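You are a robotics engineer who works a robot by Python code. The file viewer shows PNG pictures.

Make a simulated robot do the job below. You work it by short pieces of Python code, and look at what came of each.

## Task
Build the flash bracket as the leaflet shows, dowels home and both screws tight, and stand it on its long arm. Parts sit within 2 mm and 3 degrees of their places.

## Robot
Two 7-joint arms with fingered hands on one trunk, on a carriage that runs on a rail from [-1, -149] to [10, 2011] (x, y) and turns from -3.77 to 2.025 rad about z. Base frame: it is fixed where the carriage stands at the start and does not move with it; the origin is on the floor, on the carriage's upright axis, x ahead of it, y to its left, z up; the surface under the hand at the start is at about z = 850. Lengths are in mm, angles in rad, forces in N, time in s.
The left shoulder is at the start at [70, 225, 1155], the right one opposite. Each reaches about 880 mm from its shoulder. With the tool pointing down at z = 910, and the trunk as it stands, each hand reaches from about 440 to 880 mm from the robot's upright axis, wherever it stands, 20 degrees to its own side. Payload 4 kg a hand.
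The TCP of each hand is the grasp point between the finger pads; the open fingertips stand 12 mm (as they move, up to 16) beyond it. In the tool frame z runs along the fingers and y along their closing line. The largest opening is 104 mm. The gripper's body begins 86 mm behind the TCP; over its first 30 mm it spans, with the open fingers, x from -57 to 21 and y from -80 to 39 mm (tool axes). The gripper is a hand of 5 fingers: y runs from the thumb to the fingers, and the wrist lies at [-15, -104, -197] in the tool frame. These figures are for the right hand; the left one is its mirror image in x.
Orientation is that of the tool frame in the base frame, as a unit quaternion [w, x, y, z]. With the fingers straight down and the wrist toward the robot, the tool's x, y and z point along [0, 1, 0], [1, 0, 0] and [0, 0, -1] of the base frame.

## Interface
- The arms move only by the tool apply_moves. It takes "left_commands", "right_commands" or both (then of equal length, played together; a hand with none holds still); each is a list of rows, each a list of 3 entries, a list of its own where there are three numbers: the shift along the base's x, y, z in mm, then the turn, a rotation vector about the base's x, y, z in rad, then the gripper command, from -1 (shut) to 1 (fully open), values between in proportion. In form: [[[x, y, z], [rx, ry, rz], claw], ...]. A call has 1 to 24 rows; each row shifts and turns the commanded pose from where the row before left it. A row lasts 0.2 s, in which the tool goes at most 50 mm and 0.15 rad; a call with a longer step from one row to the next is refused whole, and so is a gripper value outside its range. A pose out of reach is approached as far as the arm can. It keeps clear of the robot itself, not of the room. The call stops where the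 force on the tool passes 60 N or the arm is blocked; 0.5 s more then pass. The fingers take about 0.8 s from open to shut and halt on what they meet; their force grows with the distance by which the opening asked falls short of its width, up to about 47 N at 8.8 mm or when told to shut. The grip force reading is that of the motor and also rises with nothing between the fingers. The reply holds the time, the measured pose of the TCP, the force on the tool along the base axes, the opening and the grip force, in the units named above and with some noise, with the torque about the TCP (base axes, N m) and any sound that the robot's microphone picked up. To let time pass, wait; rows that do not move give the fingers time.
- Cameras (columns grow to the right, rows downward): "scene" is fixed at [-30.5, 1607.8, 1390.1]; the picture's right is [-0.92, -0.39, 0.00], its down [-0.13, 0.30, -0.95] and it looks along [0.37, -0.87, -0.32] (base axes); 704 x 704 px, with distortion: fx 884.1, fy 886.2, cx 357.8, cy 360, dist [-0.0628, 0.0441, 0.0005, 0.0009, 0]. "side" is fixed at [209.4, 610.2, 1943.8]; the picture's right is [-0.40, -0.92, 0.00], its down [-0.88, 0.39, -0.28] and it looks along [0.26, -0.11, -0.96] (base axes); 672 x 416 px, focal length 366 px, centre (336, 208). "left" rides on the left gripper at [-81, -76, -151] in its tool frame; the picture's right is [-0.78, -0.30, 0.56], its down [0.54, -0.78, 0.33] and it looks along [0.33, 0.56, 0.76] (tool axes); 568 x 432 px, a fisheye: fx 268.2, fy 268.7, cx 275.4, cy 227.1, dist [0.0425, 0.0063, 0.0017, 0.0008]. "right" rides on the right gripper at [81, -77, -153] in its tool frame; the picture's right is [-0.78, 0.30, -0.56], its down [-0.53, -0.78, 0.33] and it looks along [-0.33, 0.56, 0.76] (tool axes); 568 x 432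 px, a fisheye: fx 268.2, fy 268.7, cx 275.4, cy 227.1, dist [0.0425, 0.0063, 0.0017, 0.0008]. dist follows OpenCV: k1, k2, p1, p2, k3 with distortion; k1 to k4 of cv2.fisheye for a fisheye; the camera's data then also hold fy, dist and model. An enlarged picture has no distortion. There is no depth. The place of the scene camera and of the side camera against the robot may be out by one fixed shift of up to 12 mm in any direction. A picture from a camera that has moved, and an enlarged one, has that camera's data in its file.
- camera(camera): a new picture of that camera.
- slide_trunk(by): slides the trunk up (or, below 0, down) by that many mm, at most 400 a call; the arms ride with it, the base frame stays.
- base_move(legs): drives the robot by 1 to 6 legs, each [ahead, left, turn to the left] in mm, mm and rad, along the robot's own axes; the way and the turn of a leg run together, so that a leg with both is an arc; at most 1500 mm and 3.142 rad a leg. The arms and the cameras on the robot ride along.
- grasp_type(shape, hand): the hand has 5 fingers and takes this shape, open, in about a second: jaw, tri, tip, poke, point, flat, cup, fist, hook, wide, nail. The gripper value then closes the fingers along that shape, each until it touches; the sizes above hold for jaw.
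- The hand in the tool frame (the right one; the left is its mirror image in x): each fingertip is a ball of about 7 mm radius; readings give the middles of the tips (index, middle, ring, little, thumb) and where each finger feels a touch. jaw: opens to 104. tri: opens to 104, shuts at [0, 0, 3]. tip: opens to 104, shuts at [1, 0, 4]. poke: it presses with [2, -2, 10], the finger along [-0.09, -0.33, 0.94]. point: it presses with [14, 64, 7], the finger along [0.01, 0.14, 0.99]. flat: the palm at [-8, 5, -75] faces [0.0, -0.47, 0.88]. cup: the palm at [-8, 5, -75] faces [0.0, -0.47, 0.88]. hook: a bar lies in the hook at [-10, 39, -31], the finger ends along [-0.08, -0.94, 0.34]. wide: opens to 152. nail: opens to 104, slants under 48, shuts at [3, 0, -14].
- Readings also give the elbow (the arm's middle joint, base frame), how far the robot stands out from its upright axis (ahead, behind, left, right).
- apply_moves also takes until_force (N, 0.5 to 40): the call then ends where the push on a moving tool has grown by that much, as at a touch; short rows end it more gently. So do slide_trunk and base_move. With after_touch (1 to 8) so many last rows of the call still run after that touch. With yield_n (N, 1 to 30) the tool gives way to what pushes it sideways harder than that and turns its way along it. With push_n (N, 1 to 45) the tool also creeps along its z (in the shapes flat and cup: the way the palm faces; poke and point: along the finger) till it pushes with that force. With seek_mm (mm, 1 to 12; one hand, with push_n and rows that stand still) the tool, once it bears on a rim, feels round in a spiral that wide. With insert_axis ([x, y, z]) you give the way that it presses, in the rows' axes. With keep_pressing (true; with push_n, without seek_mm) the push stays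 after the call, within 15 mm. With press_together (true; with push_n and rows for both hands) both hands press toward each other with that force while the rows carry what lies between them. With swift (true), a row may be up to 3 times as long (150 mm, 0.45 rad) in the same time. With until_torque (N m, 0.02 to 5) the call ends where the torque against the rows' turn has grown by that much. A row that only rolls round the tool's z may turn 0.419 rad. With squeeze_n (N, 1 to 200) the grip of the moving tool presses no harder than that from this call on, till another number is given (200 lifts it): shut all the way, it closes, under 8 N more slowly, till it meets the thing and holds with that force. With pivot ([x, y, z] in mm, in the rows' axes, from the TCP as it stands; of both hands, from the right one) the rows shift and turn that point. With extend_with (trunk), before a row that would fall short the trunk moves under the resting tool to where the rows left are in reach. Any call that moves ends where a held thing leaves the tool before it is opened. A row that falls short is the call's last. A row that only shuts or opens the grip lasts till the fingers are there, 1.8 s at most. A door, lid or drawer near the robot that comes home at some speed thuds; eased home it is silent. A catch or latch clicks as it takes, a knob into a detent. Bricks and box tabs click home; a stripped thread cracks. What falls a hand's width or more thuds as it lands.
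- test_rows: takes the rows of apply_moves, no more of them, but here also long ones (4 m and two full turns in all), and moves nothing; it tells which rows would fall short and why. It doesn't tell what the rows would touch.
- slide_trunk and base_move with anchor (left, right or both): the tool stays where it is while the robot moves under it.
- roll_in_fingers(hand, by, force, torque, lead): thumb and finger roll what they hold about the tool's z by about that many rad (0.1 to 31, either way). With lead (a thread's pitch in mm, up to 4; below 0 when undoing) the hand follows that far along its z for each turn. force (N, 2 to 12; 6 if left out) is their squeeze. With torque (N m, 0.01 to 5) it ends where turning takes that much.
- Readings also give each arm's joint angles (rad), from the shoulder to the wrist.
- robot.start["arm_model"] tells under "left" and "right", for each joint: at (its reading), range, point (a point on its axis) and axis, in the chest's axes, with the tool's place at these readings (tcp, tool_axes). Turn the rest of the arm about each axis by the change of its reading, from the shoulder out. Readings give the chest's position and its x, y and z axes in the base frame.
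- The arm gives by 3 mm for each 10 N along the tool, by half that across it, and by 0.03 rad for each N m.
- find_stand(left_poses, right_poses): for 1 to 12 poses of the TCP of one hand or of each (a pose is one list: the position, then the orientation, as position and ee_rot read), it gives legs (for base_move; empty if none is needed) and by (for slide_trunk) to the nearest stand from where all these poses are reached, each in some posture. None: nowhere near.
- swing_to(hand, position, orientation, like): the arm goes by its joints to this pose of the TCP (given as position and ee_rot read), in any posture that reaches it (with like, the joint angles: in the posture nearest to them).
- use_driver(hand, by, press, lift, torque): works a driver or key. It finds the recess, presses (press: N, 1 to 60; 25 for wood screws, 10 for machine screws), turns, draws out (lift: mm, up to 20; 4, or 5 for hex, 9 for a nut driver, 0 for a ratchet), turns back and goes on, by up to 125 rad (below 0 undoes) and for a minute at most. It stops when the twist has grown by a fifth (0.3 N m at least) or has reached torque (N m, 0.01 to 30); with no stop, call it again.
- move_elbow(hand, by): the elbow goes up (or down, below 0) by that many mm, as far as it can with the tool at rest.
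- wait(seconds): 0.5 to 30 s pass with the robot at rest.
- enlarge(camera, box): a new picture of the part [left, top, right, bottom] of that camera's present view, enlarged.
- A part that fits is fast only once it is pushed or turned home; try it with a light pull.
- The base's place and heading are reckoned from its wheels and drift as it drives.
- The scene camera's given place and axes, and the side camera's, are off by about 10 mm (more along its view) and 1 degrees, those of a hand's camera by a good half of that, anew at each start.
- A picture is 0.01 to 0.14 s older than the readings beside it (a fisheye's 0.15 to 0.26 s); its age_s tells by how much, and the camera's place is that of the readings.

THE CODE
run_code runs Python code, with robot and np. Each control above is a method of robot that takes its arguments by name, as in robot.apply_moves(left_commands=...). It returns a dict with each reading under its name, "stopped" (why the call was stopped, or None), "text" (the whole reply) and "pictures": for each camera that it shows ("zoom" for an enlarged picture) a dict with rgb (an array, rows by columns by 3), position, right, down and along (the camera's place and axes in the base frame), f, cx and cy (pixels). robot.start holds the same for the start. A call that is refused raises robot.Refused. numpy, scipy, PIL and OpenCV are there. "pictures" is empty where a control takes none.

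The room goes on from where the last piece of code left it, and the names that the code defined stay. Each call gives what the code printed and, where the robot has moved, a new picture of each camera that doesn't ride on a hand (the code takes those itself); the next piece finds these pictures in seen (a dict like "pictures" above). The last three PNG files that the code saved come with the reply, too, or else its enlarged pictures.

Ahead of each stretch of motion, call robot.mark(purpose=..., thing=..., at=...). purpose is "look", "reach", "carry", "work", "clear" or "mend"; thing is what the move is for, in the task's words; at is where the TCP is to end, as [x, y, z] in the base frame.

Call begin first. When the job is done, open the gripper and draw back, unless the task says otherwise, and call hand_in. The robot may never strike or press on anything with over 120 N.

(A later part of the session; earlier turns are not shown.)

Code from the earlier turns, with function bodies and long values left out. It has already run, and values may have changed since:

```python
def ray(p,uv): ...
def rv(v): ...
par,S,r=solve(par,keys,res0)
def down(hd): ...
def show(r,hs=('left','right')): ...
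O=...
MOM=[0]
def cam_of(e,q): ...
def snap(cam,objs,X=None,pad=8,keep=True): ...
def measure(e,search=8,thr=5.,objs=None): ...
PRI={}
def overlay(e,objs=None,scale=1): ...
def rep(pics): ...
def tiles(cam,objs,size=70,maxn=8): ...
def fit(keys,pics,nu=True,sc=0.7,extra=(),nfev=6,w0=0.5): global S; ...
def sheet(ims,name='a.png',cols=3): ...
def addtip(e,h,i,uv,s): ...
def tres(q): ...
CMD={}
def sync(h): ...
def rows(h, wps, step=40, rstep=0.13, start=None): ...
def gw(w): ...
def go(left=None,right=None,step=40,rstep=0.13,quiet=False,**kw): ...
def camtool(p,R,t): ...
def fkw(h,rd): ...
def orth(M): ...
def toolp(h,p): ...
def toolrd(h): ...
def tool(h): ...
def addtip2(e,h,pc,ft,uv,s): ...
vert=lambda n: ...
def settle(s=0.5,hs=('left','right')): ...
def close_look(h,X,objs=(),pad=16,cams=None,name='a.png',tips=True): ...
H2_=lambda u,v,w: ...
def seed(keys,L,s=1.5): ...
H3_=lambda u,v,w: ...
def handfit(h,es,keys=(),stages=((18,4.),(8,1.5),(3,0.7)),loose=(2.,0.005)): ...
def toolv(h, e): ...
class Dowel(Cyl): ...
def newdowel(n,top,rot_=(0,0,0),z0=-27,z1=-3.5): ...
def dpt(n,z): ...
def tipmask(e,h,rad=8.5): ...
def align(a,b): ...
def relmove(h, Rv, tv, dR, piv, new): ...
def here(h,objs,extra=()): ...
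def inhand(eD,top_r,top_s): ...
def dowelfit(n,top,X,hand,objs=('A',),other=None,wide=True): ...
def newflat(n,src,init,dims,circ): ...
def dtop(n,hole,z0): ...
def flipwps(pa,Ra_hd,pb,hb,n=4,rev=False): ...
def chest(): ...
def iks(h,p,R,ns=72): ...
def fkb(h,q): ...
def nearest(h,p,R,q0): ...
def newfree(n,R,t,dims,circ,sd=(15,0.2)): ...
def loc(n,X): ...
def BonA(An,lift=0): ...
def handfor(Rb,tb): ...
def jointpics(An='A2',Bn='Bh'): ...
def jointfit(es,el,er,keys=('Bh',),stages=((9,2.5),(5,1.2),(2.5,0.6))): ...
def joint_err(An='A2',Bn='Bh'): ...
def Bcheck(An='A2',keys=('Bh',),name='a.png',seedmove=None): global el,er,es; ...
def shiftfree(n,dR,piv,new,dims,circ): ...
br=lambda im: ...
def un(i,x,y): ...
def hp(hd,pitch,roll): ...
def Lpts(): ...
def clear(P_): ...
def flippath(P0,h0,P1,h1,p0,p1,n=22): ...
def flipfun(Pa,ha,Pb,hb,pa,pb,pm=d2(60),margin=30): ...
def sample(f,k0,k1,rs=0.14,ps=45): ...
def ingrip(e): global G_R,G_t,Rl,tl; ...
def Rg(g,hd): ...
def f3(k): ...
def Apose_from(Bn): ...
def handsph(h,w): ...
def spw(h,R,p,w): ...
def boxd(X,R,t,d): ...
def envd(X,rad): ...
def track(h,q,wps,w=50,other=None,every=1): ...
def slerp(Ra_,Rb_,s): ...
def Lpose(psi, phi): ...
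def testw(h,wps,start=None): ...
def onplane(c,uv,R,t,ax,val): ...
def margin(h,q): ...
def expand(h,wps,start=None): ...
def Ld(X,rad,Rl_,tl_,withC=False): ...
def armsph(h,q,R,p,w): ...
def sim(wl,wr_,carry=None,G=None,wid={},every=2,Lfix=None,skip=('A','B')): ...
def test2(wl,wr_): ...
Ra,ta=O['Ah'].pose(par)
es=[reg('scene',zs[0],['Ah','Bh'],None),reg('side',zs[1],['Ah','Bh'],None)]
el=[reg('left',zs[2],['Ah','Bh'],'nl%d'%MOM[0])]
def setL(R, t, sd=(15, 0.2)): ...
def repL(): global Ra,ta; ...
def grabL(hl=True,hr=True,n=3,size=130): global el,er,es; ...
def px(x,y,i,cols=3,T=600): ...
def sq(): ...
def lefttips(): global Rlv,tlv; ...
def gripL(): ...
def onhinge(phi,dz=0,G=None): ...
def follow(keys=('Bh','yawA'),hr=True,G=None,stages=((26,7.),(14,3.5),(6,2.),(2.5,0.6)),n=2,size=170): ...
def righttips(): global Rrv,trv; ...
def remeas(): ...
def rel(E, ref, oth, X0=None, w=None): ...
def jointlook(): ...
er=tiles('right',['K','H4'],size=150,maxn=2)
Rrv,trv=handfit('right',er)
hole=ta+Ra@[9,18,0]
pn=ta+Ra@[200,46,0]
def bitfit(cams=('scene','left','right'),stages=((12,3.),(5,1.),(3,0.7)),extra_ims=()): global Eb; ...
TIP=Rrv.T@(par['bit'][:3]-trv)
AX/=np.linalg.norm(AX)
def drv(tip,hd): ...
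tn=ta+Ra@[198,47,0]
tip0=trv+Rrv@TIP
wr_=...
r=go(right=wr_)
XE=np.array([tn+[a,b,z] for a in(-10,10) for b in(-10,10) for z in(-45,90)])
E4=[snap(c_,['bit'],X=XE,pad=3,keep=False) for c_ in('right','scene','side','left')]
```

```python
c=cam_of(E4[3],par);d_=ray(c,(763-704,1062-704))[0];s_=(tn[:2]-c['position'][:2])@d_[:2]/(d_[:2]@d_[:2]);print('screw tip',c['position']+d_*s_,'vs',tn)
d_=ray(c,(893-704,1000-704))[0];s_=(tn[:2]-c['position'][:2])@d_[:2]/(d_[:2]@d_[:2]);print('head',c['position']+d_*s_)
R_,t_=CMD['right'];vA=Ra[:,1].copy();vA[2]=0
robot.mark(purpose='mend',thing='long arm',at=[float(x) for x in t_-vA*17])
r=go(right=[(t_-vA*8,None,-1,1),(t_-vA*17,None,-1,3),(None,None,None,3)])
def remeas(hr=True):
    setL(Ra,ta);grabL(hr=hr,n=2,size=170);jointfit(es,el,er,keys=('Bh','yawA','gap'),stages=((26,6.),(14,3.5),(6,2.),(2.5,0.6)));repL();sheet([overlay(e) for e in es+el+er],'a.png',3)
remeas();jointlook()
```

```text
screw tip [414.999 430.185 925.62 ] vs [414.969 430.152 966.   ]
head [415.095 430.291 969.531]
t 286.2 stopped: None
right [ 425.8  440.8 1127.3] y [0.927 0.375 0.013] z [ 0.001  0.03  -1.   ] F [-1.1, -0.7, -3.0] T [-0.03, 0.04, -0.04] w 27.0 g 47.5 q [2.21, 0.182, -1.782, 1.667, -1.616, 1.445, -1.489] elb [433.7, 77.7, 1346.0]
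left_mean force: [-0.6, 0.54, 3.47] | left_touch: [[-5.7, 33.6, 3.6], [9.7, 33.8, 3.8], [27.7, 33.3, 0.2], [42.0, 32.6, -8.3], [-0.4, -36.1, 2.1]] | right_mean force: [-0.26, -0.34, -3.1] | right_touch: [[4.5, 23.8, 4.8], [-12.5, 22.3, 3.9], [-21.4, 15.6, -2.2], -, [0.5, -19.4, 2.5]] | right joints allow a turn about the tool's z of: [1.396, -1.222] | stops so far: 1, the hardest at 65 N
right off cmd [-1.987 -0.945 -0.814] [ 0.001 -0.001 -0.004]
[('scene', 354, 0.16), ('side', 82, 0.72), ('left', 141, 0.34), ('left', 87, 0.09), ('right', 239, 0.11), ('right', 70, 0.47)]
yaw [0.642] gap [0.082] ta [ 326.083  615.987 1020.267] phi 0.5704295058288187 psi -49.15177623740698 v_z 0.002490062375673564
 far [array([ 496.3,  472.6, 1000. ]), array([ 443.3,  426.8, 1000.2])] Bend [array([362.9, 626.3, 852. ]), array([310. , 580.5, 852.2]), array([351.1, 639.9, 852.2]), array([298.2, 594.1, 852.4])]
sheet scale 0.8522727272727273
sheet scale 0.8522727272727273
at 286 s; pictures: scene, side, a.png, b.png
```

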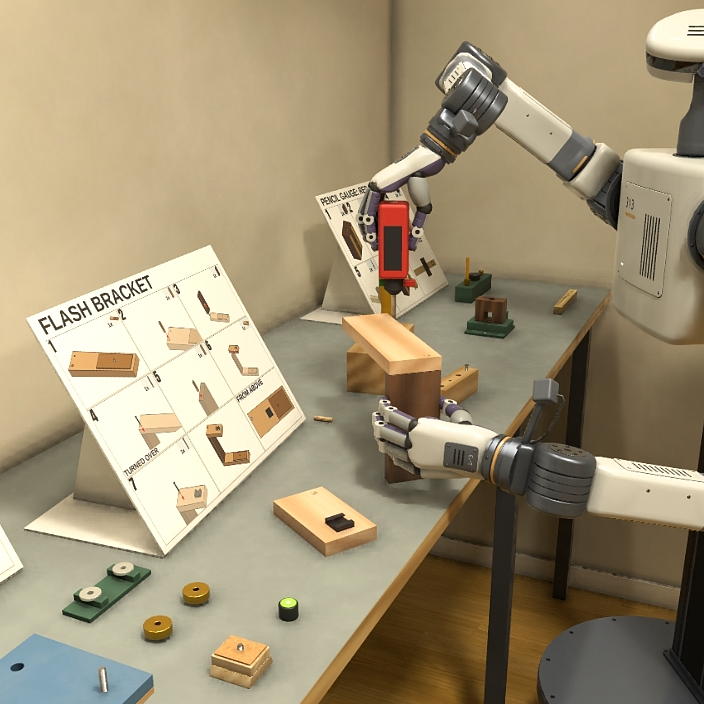

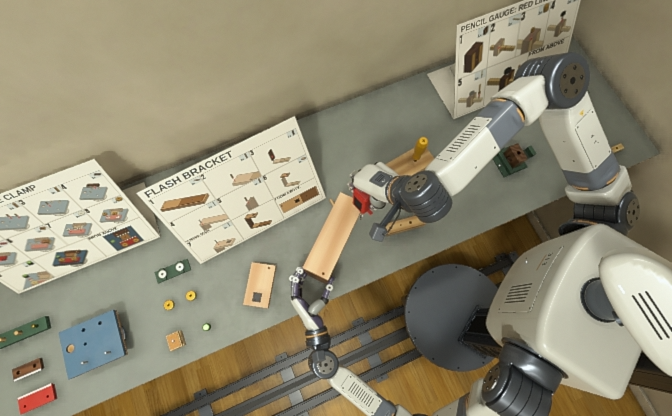

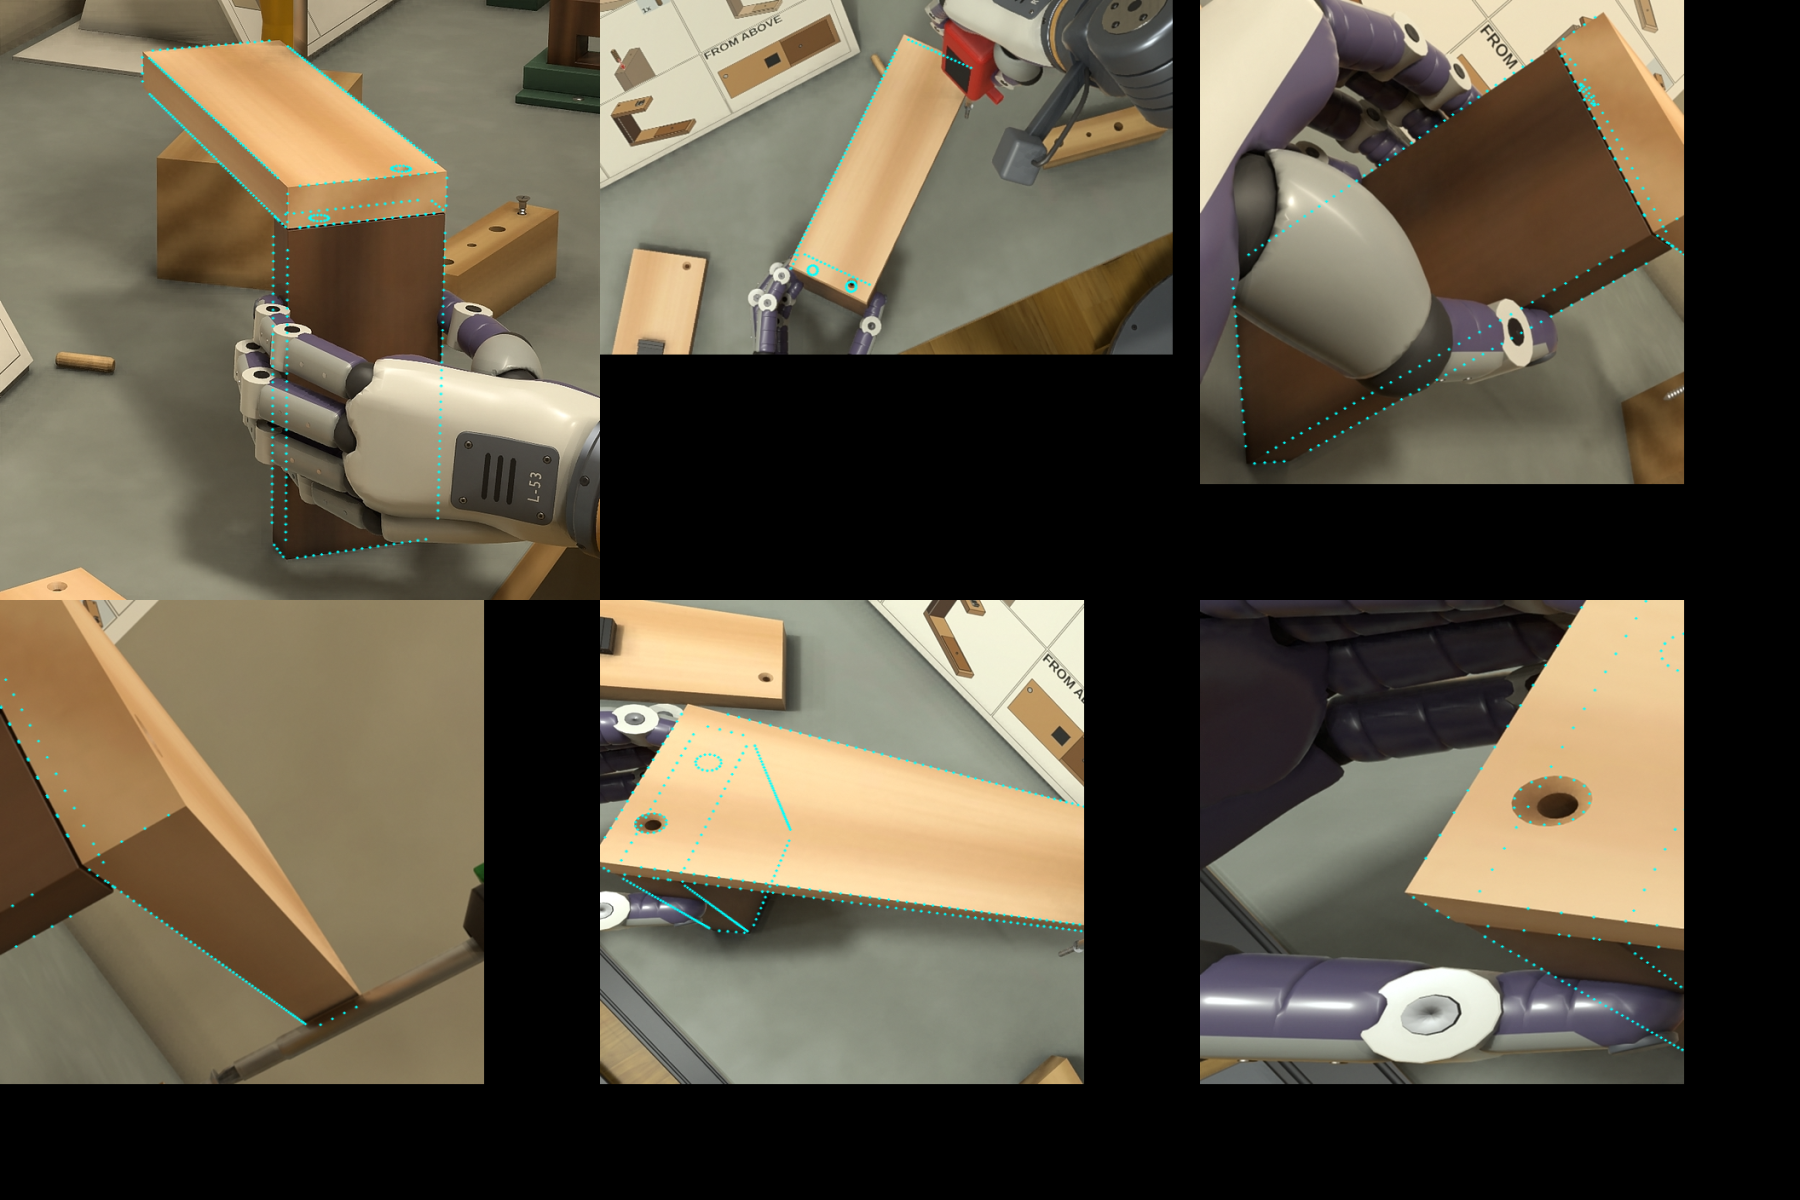

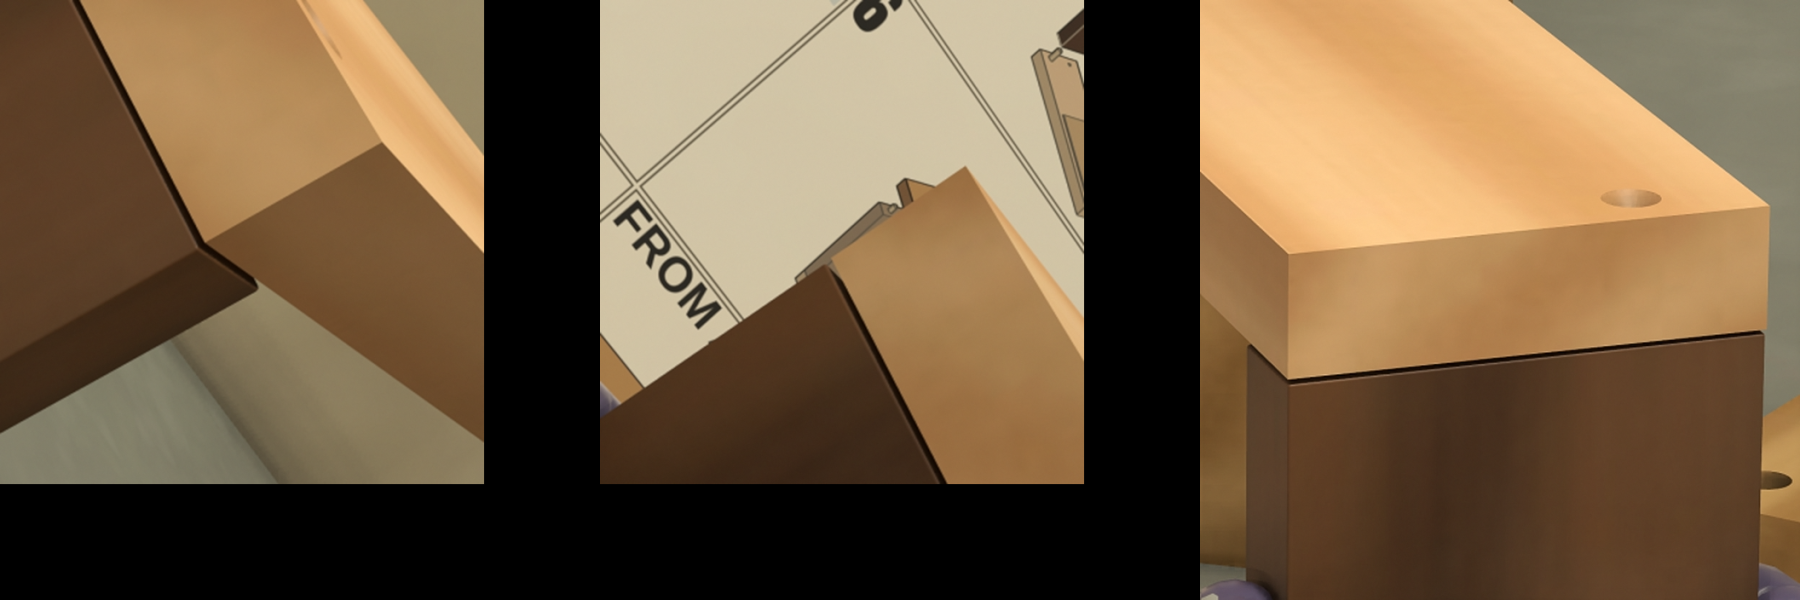

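```python
R_,t_=CMD['right'];vA=Ra[:,1].copy();vA[2]=0;uA=Ra[:,0].copy();uA[2]=0
hole=ta+Ra@[9,18,0]+uA*0.5;SL=40.5;th_=hole+[0,0,SL+12];tc=t_+R_@TIP
wr_=[(t_-vA*3.3,None,-1,1),(None,None,-1,2),(t_+vA*8+[0,0,6],None,-1,2),drv(np.r_[(tc+vA*14-uA*35)[:2],th_[2]+6],38)+(-1,5),drv(th_,75)+(-1,8),(None,None,None,4)]
Q=sim(None,wr_,wid={'left':70,'right':42},every=4,skip=('driver',));test2(None,wr_)
robot.mark(purpose='carry',thing='screw',at=[float(x) for x in drv(th_,75)[0]])
r=go(right=wr_);print(r['right_fingertips'])
remeas()
XE=np.array([hole+[a,b,z] for a in(-8,8) for b in(-8,8) for z in(-5,60)])
E4=[snap(c_,['Ah'],X=XE,pad=3,keep=False) for c_ in('right','scene','side','left')]
sheet([e['p']['rgb'] for e in E4],'b.png',2)
```

```text
4 hands 234 Lmin z 1.0
    r [ 424.  439. 1133.] [ 2.22  0.19 -1.78  1.66 -1.61  1.45 -1.5 ] e0 elb [ 432.   76. 1351.] L (102, 206) {}
8 hands 277 Lmin z 1.0
    r [ 404.  449. 1200.] [ 2.28  0.18 -1.67  1.56 -1.52  1.47 -1.74] e0 elb [ 419.   70. 1368.] L (169, 242) {}
12 hands 286 Lmin z 1.0
    r [ 374.  492. 1241.] [ 2.26  0.09 -1.57  1.37 -1.47  1.41 -2.05] e0 elb [ 406.   99. 1367.] L (210, 246) {}
16 hands 249 Lmin z 1.0
    r [ 336.  561. 1238.] [ 2.17 -0.08 -1.5   1.13 -1.44  1.31 -2.41] e0 elb [ 386.  156. 1343.] L (206, 225) {}
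20 hands 226 Lmin z 1.0
    r [ 318.  595. 1237.] [ 2.13 -0.2  -1.45  0.95 -1.4   1.28 -2.62] e0 elb [ 367.  189. 1328.] L (204, 222) {}
22 hands 226 Lmin z 1.0
    r [ 318.  595. 1237.] [ 2.13 -0.2  -1.45  0.95 -1.4   1.28 -2.62] e0 elb [ 367.  189. 1328.] L (204, 222) {}
22 rows: every row is in reach
t 290.9 stopped: None
right [ 316.4  593.5 1232. ] y [0.266 0.964 0.014] z [-0.023  0.021 -1.   ] F [-0.1, 0.2, -3.9] T [-0.01, 0.01, -0.03] w 27.0 g 46.8 q [2.122, -0.194, -1.45, 0.979, -1.422, 1.279, -2.597] elb [371.6, 187.4, 1326.6]
left_mean force: [-0.24, 0.44, 3.76] | left_touch: [[-5.9, 33.8, 4.2], [10.3, 34.2, 3.3], [27.4, 32.9, -0.3], [42.9, 32.8, -7.4], [0.3, -35.9, 2.8]] | right_mean force: [-0.06, 0.23, -3.3] | right_touch: [[4.3, 22.3, 3.9], [-10.7, 21.7, 4.2], [-22.2, 15.4, -1.7], -, [1.2, -19.1, 3.4]] | right joints allow a turn about the tool's z of: [0.349, -0.349] | stops so far: 1, the hardest at 65 N
right off cmd [-0.911 -1.531 -2.716] [ 0.    -0.001 -0.009]
[[3.9, 26.4, 3.7], [-11.5, 26.1, 5.4], [-26.9, 13.6, -1.2], [-42.3, 18.2, -12.6], [1.4, -23.3, 3.5]]
[('scene', 357, 0.11), ('side', 75, 0.91), ('left', 139, 0.41), ('left', 146, 0.36), ('right', 242, 0.08)]
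yaw [-0.859] gap [0.036] ta [ 327.045  612.689 1019.132] phi 0.3690616016226585 psi -48.276013288158055 v_z 0.0010728319723902278
 far [array([499.5, 471.9, 999.7]), array([447.2, 425.3, 999.8])] Bend [array([364.3, 623.2, 851. ]), array([312. , 576.6, 851.1]), array([352.3, 636.7, 851.1]), array([300.1, 590.1, 851.2])]
sheet scale 0.8522727272727273
at 291 s; pictures: scene, side, a.png, b.png
```

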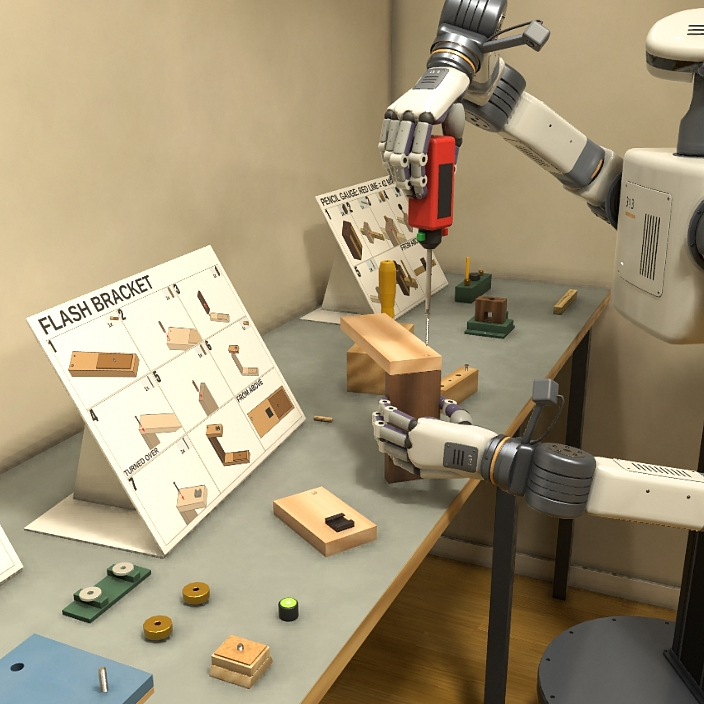

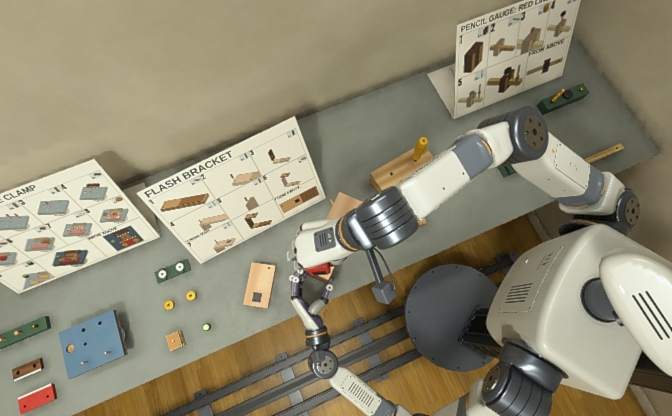

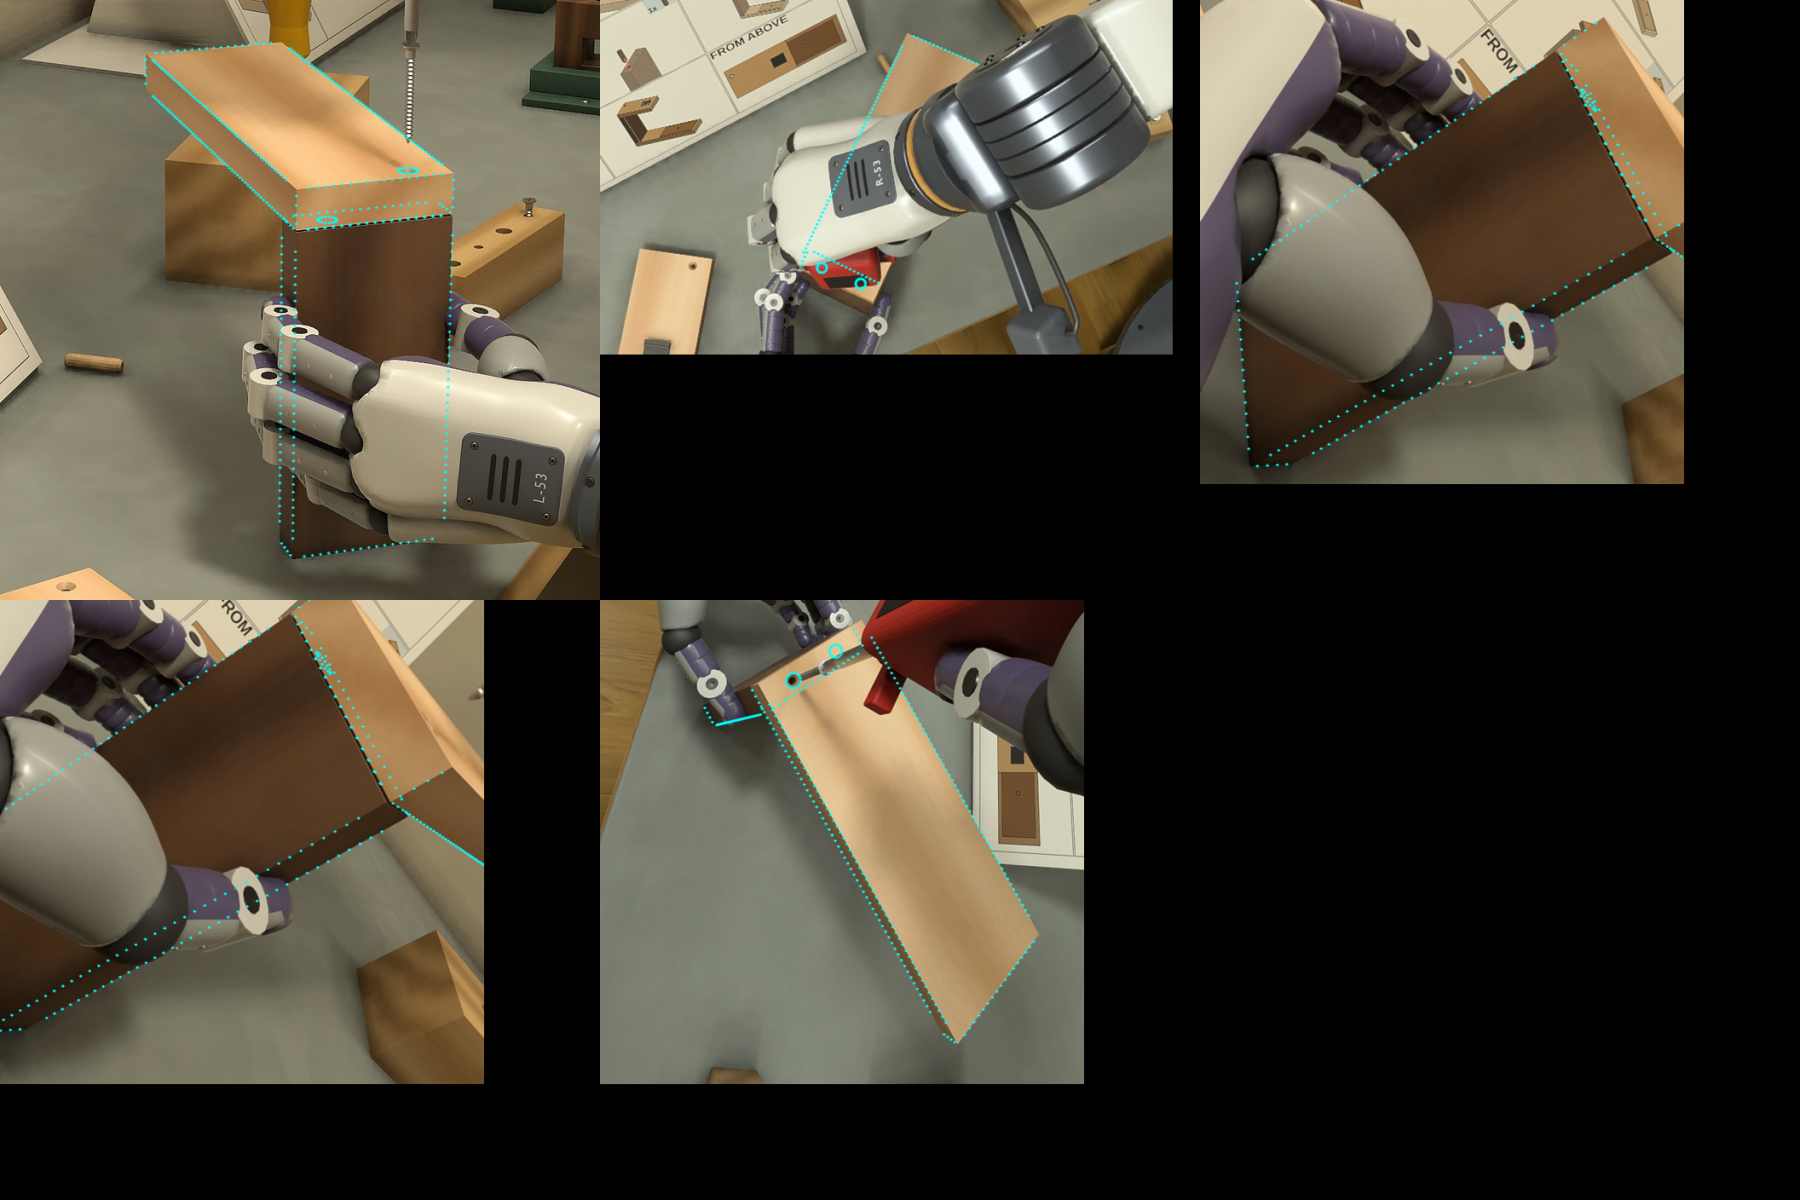

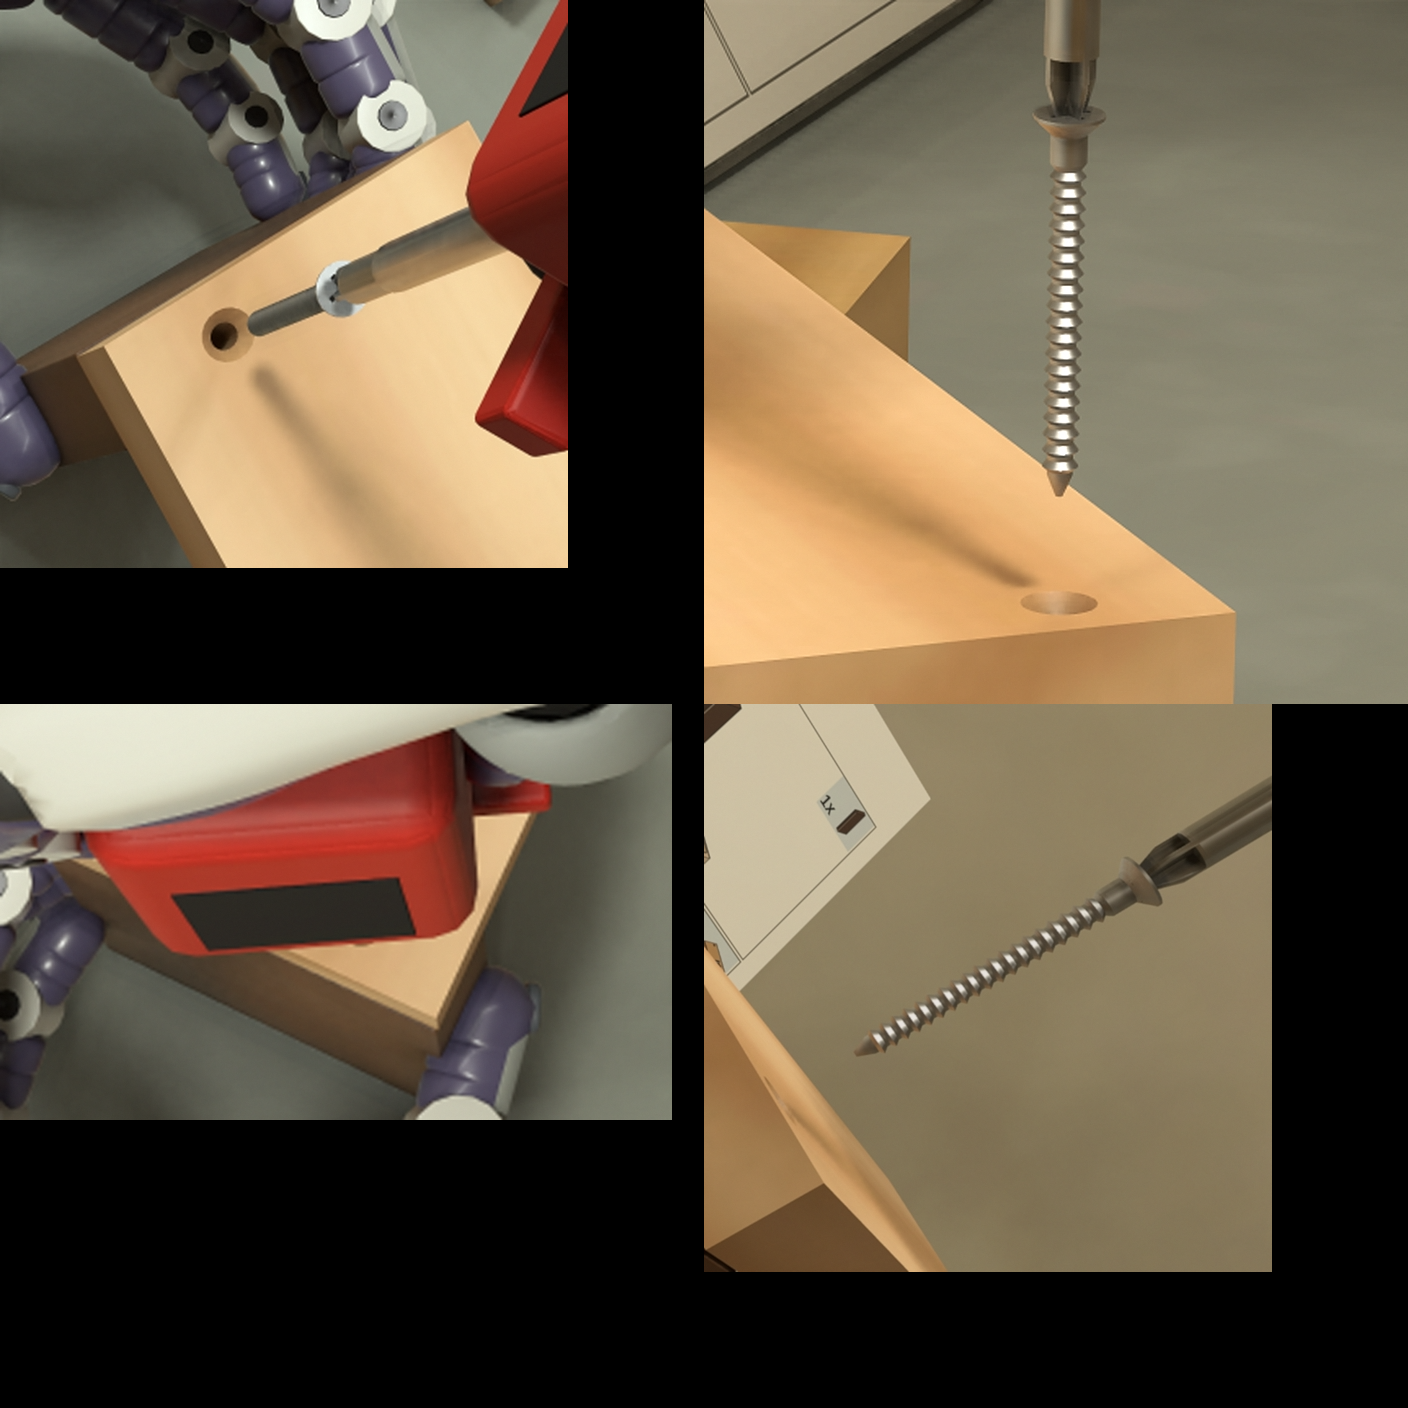

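```python
E3=[E4[0],E4[1],E4[3]]
Xh,Xt=rel(E3,[(228,335),(1059-704,603),(781-704,1097-704)],[(256,325),(1059-704,496),(855-704,1054-704)])
_,Xhd=rel(E3,[(228,335),(1059-704,603),(781-704,1097-704)],[(342,289),(1070-704,116),(1143-704,881-704)])
print('screw axis',(Xhd-Xt)/np.linalg.norm(Xhd-Xt),np.linalg.norm(Xhd-Xt),'hole axis',-Ra[:,2])
par['bit']=np.r_[Xhd-[0,0,3.3],0,0,0];PRI['bit']=(par['bit'].copy(),np.r_[[1.5,1.5,0.7],0.03,0.03,1e-4]);bitfit()
Rrv,trv=toolv('right',er[0]);print(trv,Rrv.T@(par['bit'][:3]-trv),Rrv.T@O['bit'].pose(par)[0][:,2])
```

```text
ref [ 319.536  594.126 1019.298] [0.3 0.4 0.4] other [ 320.031  594.124 1031.428] [0.47 0.16 0.36] diff [ 0.495 -0.002 12.13 ]
ref [ 319.536  594.126 1019.298] [0.3 0.4 0.4] other [ 319.542  594.479 1074.414] [0.18 0.13 0.26] diff [ 0.006  0.353 55.116]
screw axis [-0.011  0.008  1.   ] 42.99019134795042 hole axis [ 0.005 -0.004  1.   ]
[('scene', 32, 1.51), ('left', 32, 0.74), ('right', 10, 1.67)]
[ 319.322  594.586 1071.114   -0.005    0.001   -0.   ] [0.147 0.161 0.7   0.003 0.003 0.   ] axis [0.001 0.005 1.   ]
sheet scale 0.8522727272727273
[ 317.65   593.728 1233.134] [ -5.734  -1.29  161.924] [ 0.027  0.021 -0.999]
at 291 s; pictures: a.png
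```

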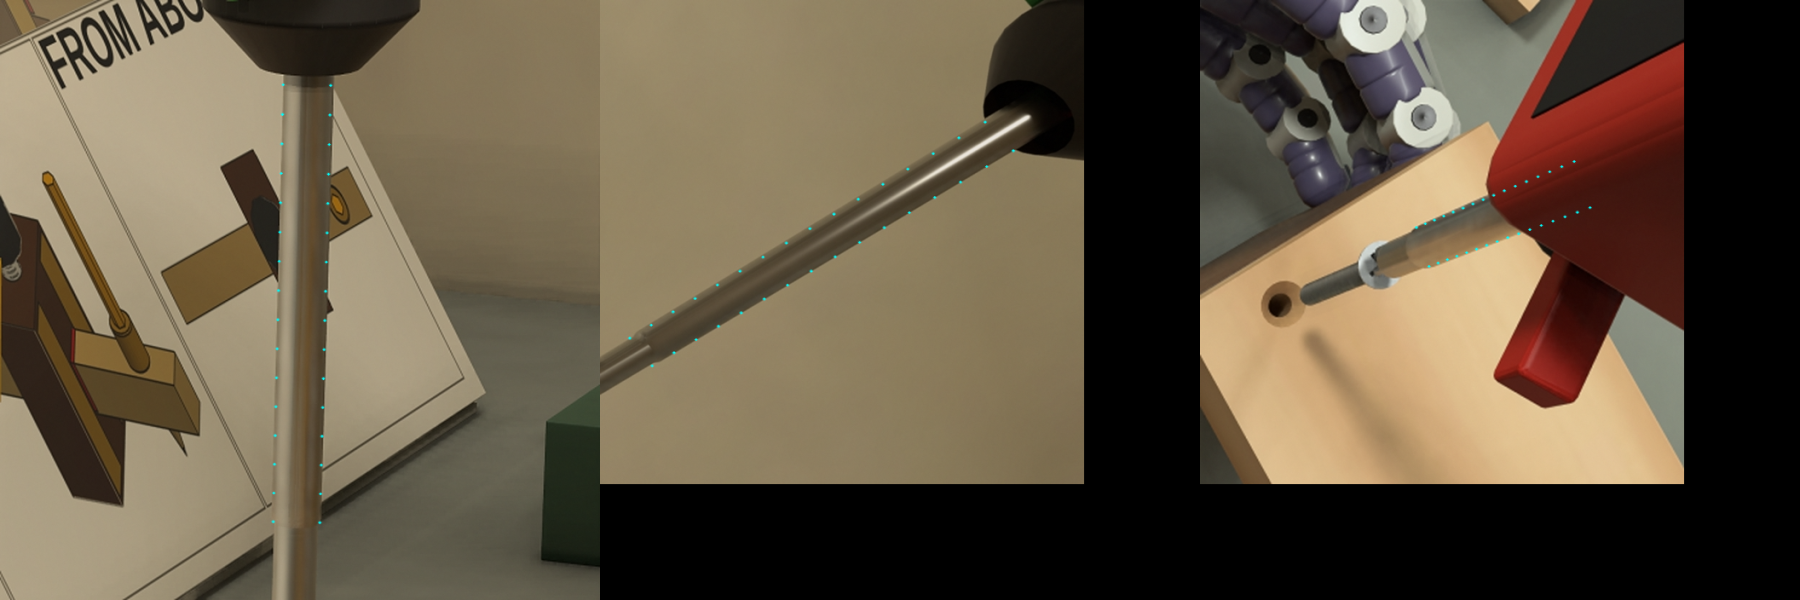

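```python
R_,t_=CMD['right'];robot.mark(purpose='work',thing='screw',at=[float(x) for x in t_+[0,0,-55]])
r=go(left=[(None,None,-1,1)],right=[(t_+[-0.2,-0.1,-7],None,-1,2),(None,None,None,2)],squeeze_n=200)
r=robot.use_driver(hand='right',by=125,press=25,lift=12);MOM[0]+=1;show(r);print(r['right_fingertips'],r['left_fingertips'])
XE=np.array([hole+[a,b,z] for a in(-14,14) for b in(-14,14) for z in(-25,40)])
E4=[snap(c_,['Ah'],X=XE,pad=3,keep=False) for c_ in('right','scene','side','left')]
sheet([e['p']['rgb'] for e in E4],'b.png',2)
```

```text
t 291.7 stopped: None
left [329.8 609.6 954.1] y [0.738 0.674 0.03 ] z [ 0.671 -0.738  0.065] F [-0.2, 0.9, 3.3] T [0.19, 0.01, 0.03] w 49.2 g 46.7 q [-0.014, 0.63, 0.058, 1.784, 2.082, -0.672, 0.237] elb [-155.0, 526.2, 878.5]
right [ 318.1  594.2 1226.5] y [0.266 0.964 0.015] z [-0.021  0.021 -1.   ] F [1.0, 0.3, -3.4] T [-0.03, 0.01, 0.02] w 27.0 g 47.2 q [2.114, -0.187, -1.457, 1.002, -1.431, 1.269, -2.581] elb [373.9, 184.1, 1325.4]
left_mean force: [-0.66, -0.22, 3.09] | left_touch: [[-6.9, 34.0, 3.9], [9.7, 33.7, 3.7], [26.5, 32.8, 0.0], [41.5, 31.8, -8.0], [0.4, -36.4, 3.0]] | right_mean force: [0.15, -0.14, -3.56] | right_touch: [[4.1, 23.5, 4.0], [-10.9, 22.1, 4.2], [-21.4, 15.6, -1.8], -, [1.5, -18.9, 3.5]] | left joints allow a turn about the tool's z of: [2.094, -3.142] | right joints allow a turn about the tool's z of: [0.349, -0.349] | stops so far: 1, the hardest at 65 N
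left off cmd [ 0.298 -0.398  1.444] [ 0.005 -0.008  0.001]
right off cmd [-0.998 -1.237 -3.337] [ 0.001 -0.    -0.009]
t 331.0 stopped: the bit has left its recess
left [329.6 608.  952.9] y [0.74  0.673 0.023] z [ 0.67  -0.739  0.067] F [-0.5, -1.4, 1.1] T [0.06, 0.05, -0.05] w 47.7 g 47.5 q [-0.014, 0.63, 0.056, 1.782, 2.084, -0.674, 0.241] elb [-155.0, 526.2, 878.5]
right [ 330.6  609.8 1175.3] y [ 0.264  0.965 -0.001] z [-0.064  0.017 -0.998] F [0.0, -1.2, -0.9] T [-0.18, 0.08, 0.05] w 25.4 g 47.5 q [2.009, -0.19, -1.487, 1.005, -1.471, 1.203, -2.583] elb [390.6, 198.4, 1295.2]
left_touch: [[-5.8, 34.3, 3.9], [10.7, 34.6, 3.9], [27.0, 32.9, -0.2], [43.1, 32.4, -6.0], [0.0, -36.0, 1.2]] | right_touch: [[3.0, 15.8, 2.8], [-12.5, 23.4, 5.5], [-25.5, 15.3, -0.7], -, [-17.6, -19.8, -1.1]] | stops so far: 1, the hardest at 65 N | turned: 0.0 | stopped: the bit has left its recess
[[3.6, 19.1, 2.9], [-9.2, 27.3, 5.6], [-28.5, 18.1, -0.1], [-42.3, 18.2, -12.6], [-20.0, -24.1, -0.9]] [[-4.5, 37.5, 4.2], [11.6, 38.5, 4.0], [27.7, 38.1, -0.5], [42.8, 32.7, -11.0], [0.0, -39.0, 2.8]]
at 331 s; pictures: scene, side, b.png
```

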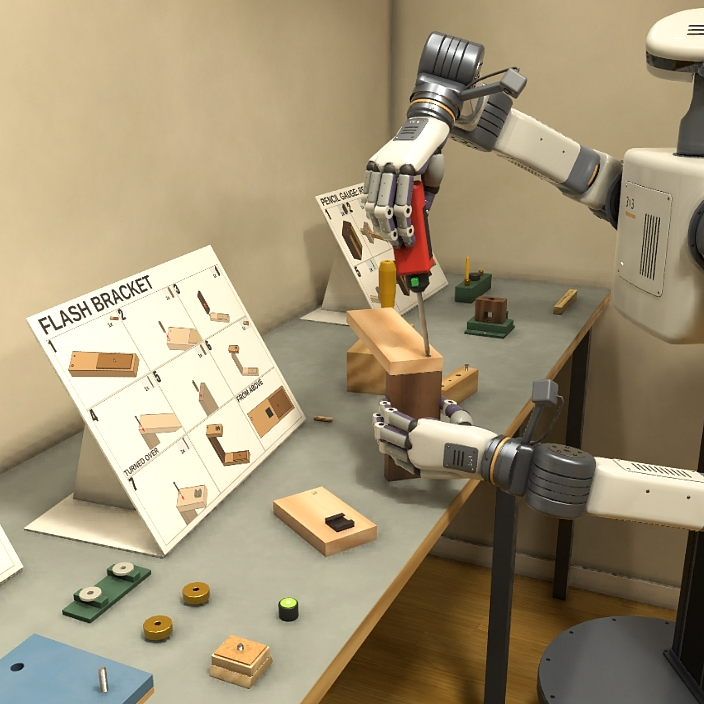

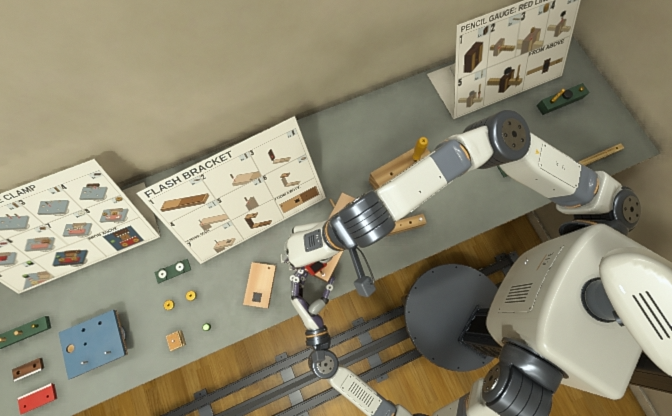

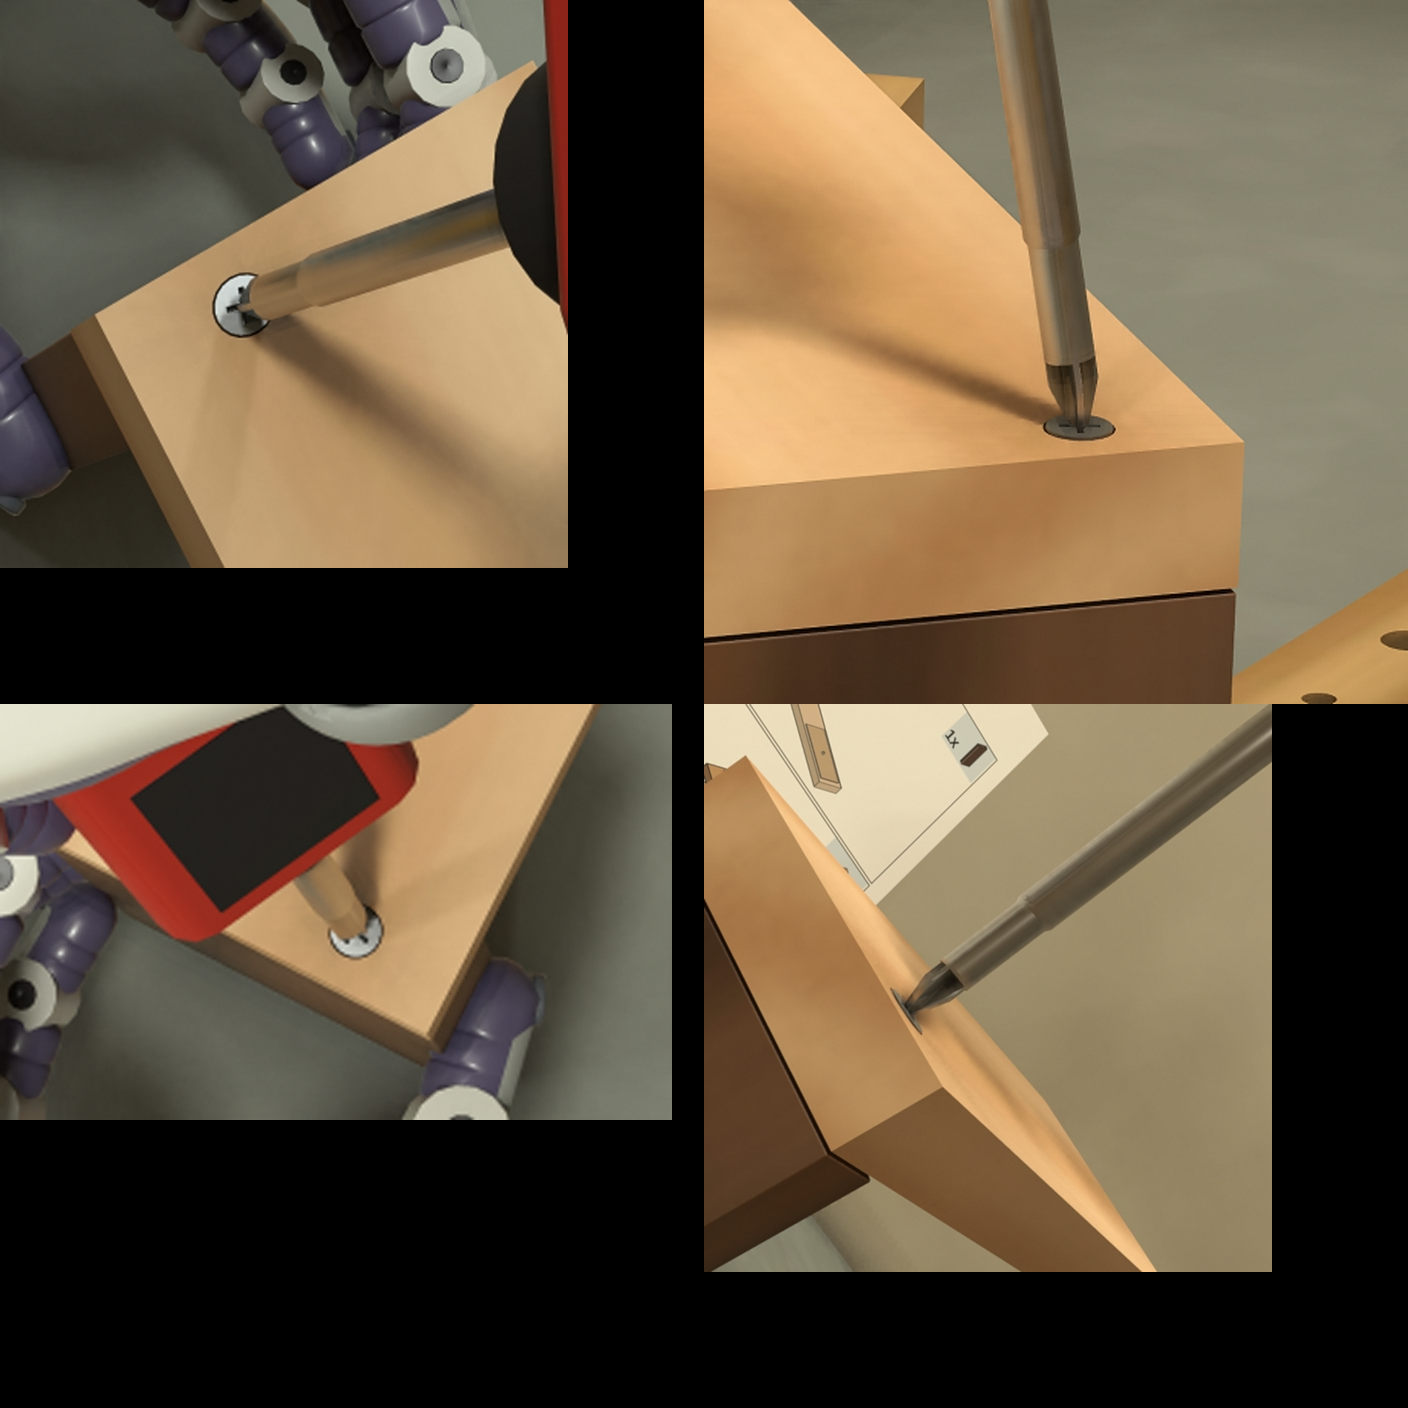

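```python
print(r['text']);print({k:v for k,v in r.items() if k not in('text','pictures') and not k.startswith(('left','right'))})
sync('right');R_,t_=CMD['right']
XE=np.array([t_+[a,b,z] for a in(-45,45) for b in(-45,45) for z in(-100,90)])
ims=[snap(c_,['Ah'],X=XE,pad=3,keep=False)['p']['rgb'] for c_ in('scene','left','side')]+[robot.camera(camera='right')['pictures']['right']['rgb']]
remeas();jointlook();sheet(ims,'c.png',2)
```

```text
t: 331.0
left_position: [329.6, 608.0, 952.9]
left_ee_rot: [0.671, 0.284, 0.621, -0.288]
left_force: [-0.5, -1.4, 1.1]
left_ft_torque: [0.06, 0.05, -0.05]
left_width: 47.7
left_gripper_force: 47.5
left_shape: jaw
left_fingertips: [[-4.5, 37.5, 4.2], [11.6, 38.5, 4.0], [27.7, 38.1, -0.5], [42.8, 32.7, -11.0], [0.0, -39.0, 2.8]]
left_touch: [[-5.8, 34.3, 3.9], [10.7, 34.6, 3.9], [27.0, 32.9, -0.2], [43.1, 32.4, -6.0], [0.0, -36.0, 1.2]]
left_joint angles: [-0.014, 0.63, 0.056, 1.782, 2.084, -0.674, 0.241]
left_elbow: [-155.0, 526.2, 878.5]
right_position: [330.6, 609.8, 1175.3]
right_ee_rot: [-0.033, 0.133, 0.991, 0.004]
right_force: [0.0, -1.2, -0.9]
right_ft_torque: [-0.18, 0.08, 0.05]
right_width: 25.4
right_gripper_force: 47.5
right_shape: jaw
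right_fingertips: [[3.6, 19.1, 2.9], [-9.2, 27.3, 5.6], [-28.5, 18.1, -0.1], [-42.3, 18.2, -12.6], [-20.0, -24.1, -0.9]]
right_touch: [[3.0, 15.8, 2.8], [-12.5, 23.4, 5.5], [-25.5, 15.3, -0.7], -, [-17.6, -19.8, -1.1]]
right_joint angles: [2.009, -0.19, -1.487, 1.005, -1.471, 1.203, -2.583]
right_elbow: [390.6, 198.4, 1295.2]
trunk travel left (down, up): [-647.0, 293.0]
robot x, y, heading: [0.1, 116.1, 0.563]
stands out: [1243.0, 369.0, 1848.0, 479.0]
chest position: [1.4, 119.2, 1152.0]
chest axes: [[0.8456, 0.5338, 0.0003], [-0.5338, 0.8456, 0.0002], [-0.0001, -0.0004, 1.0]]
stops so far: 1, the hardest at 65 N
turned: 0.0
stopped: the bit has left its recess
{'stopped': 'the bit has left its recess', 't': 331.0, 'trunk travel left (down, up)': [-647.0, 293.0], 'robot x, y, heading': [0.1, 116.1, 0.563], 'stands out': [1243.0, 369.0, 1848.0, 479.0], 'chest position': [1.4, 119.2, 1152.0], 'chest axes': [[0.8456, 0.5338, 0.0003], [-0.5338, 0.8456, 0.0002], [-0.0001, -0.0004, 1.0]], 'stops so far': '1, the hardest at 65 N', 'turned': 0.0}
[('scene', 352, 0.12), ('side', 79, 1.44), ('left', 146, 0.3), ('left', 123, 0.11), ('right', 216, 0.11)]
yaw [0.168] gap [0.054] ta [ 324.896  615.267 1019.252] phi -1.9571907193638836 psi -50.66745092898657 v_z 0.0017462709494419477
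 far [array([ 491.7,  466.9, 1008.7]), array([ 437.6,  422.5, 1008.8])] Bend [array([366.8, 618.9, 851.9]), array([312.6, 574.5, 852. ]), array([355.4, 632.8, 851.3]), array([301.2, 588.5, 851.4])]
sheet scale 0.8522727272727273
sheet scale 0.8522727272727273
at 331 s; pictures: a.png, b.png, c.png
```

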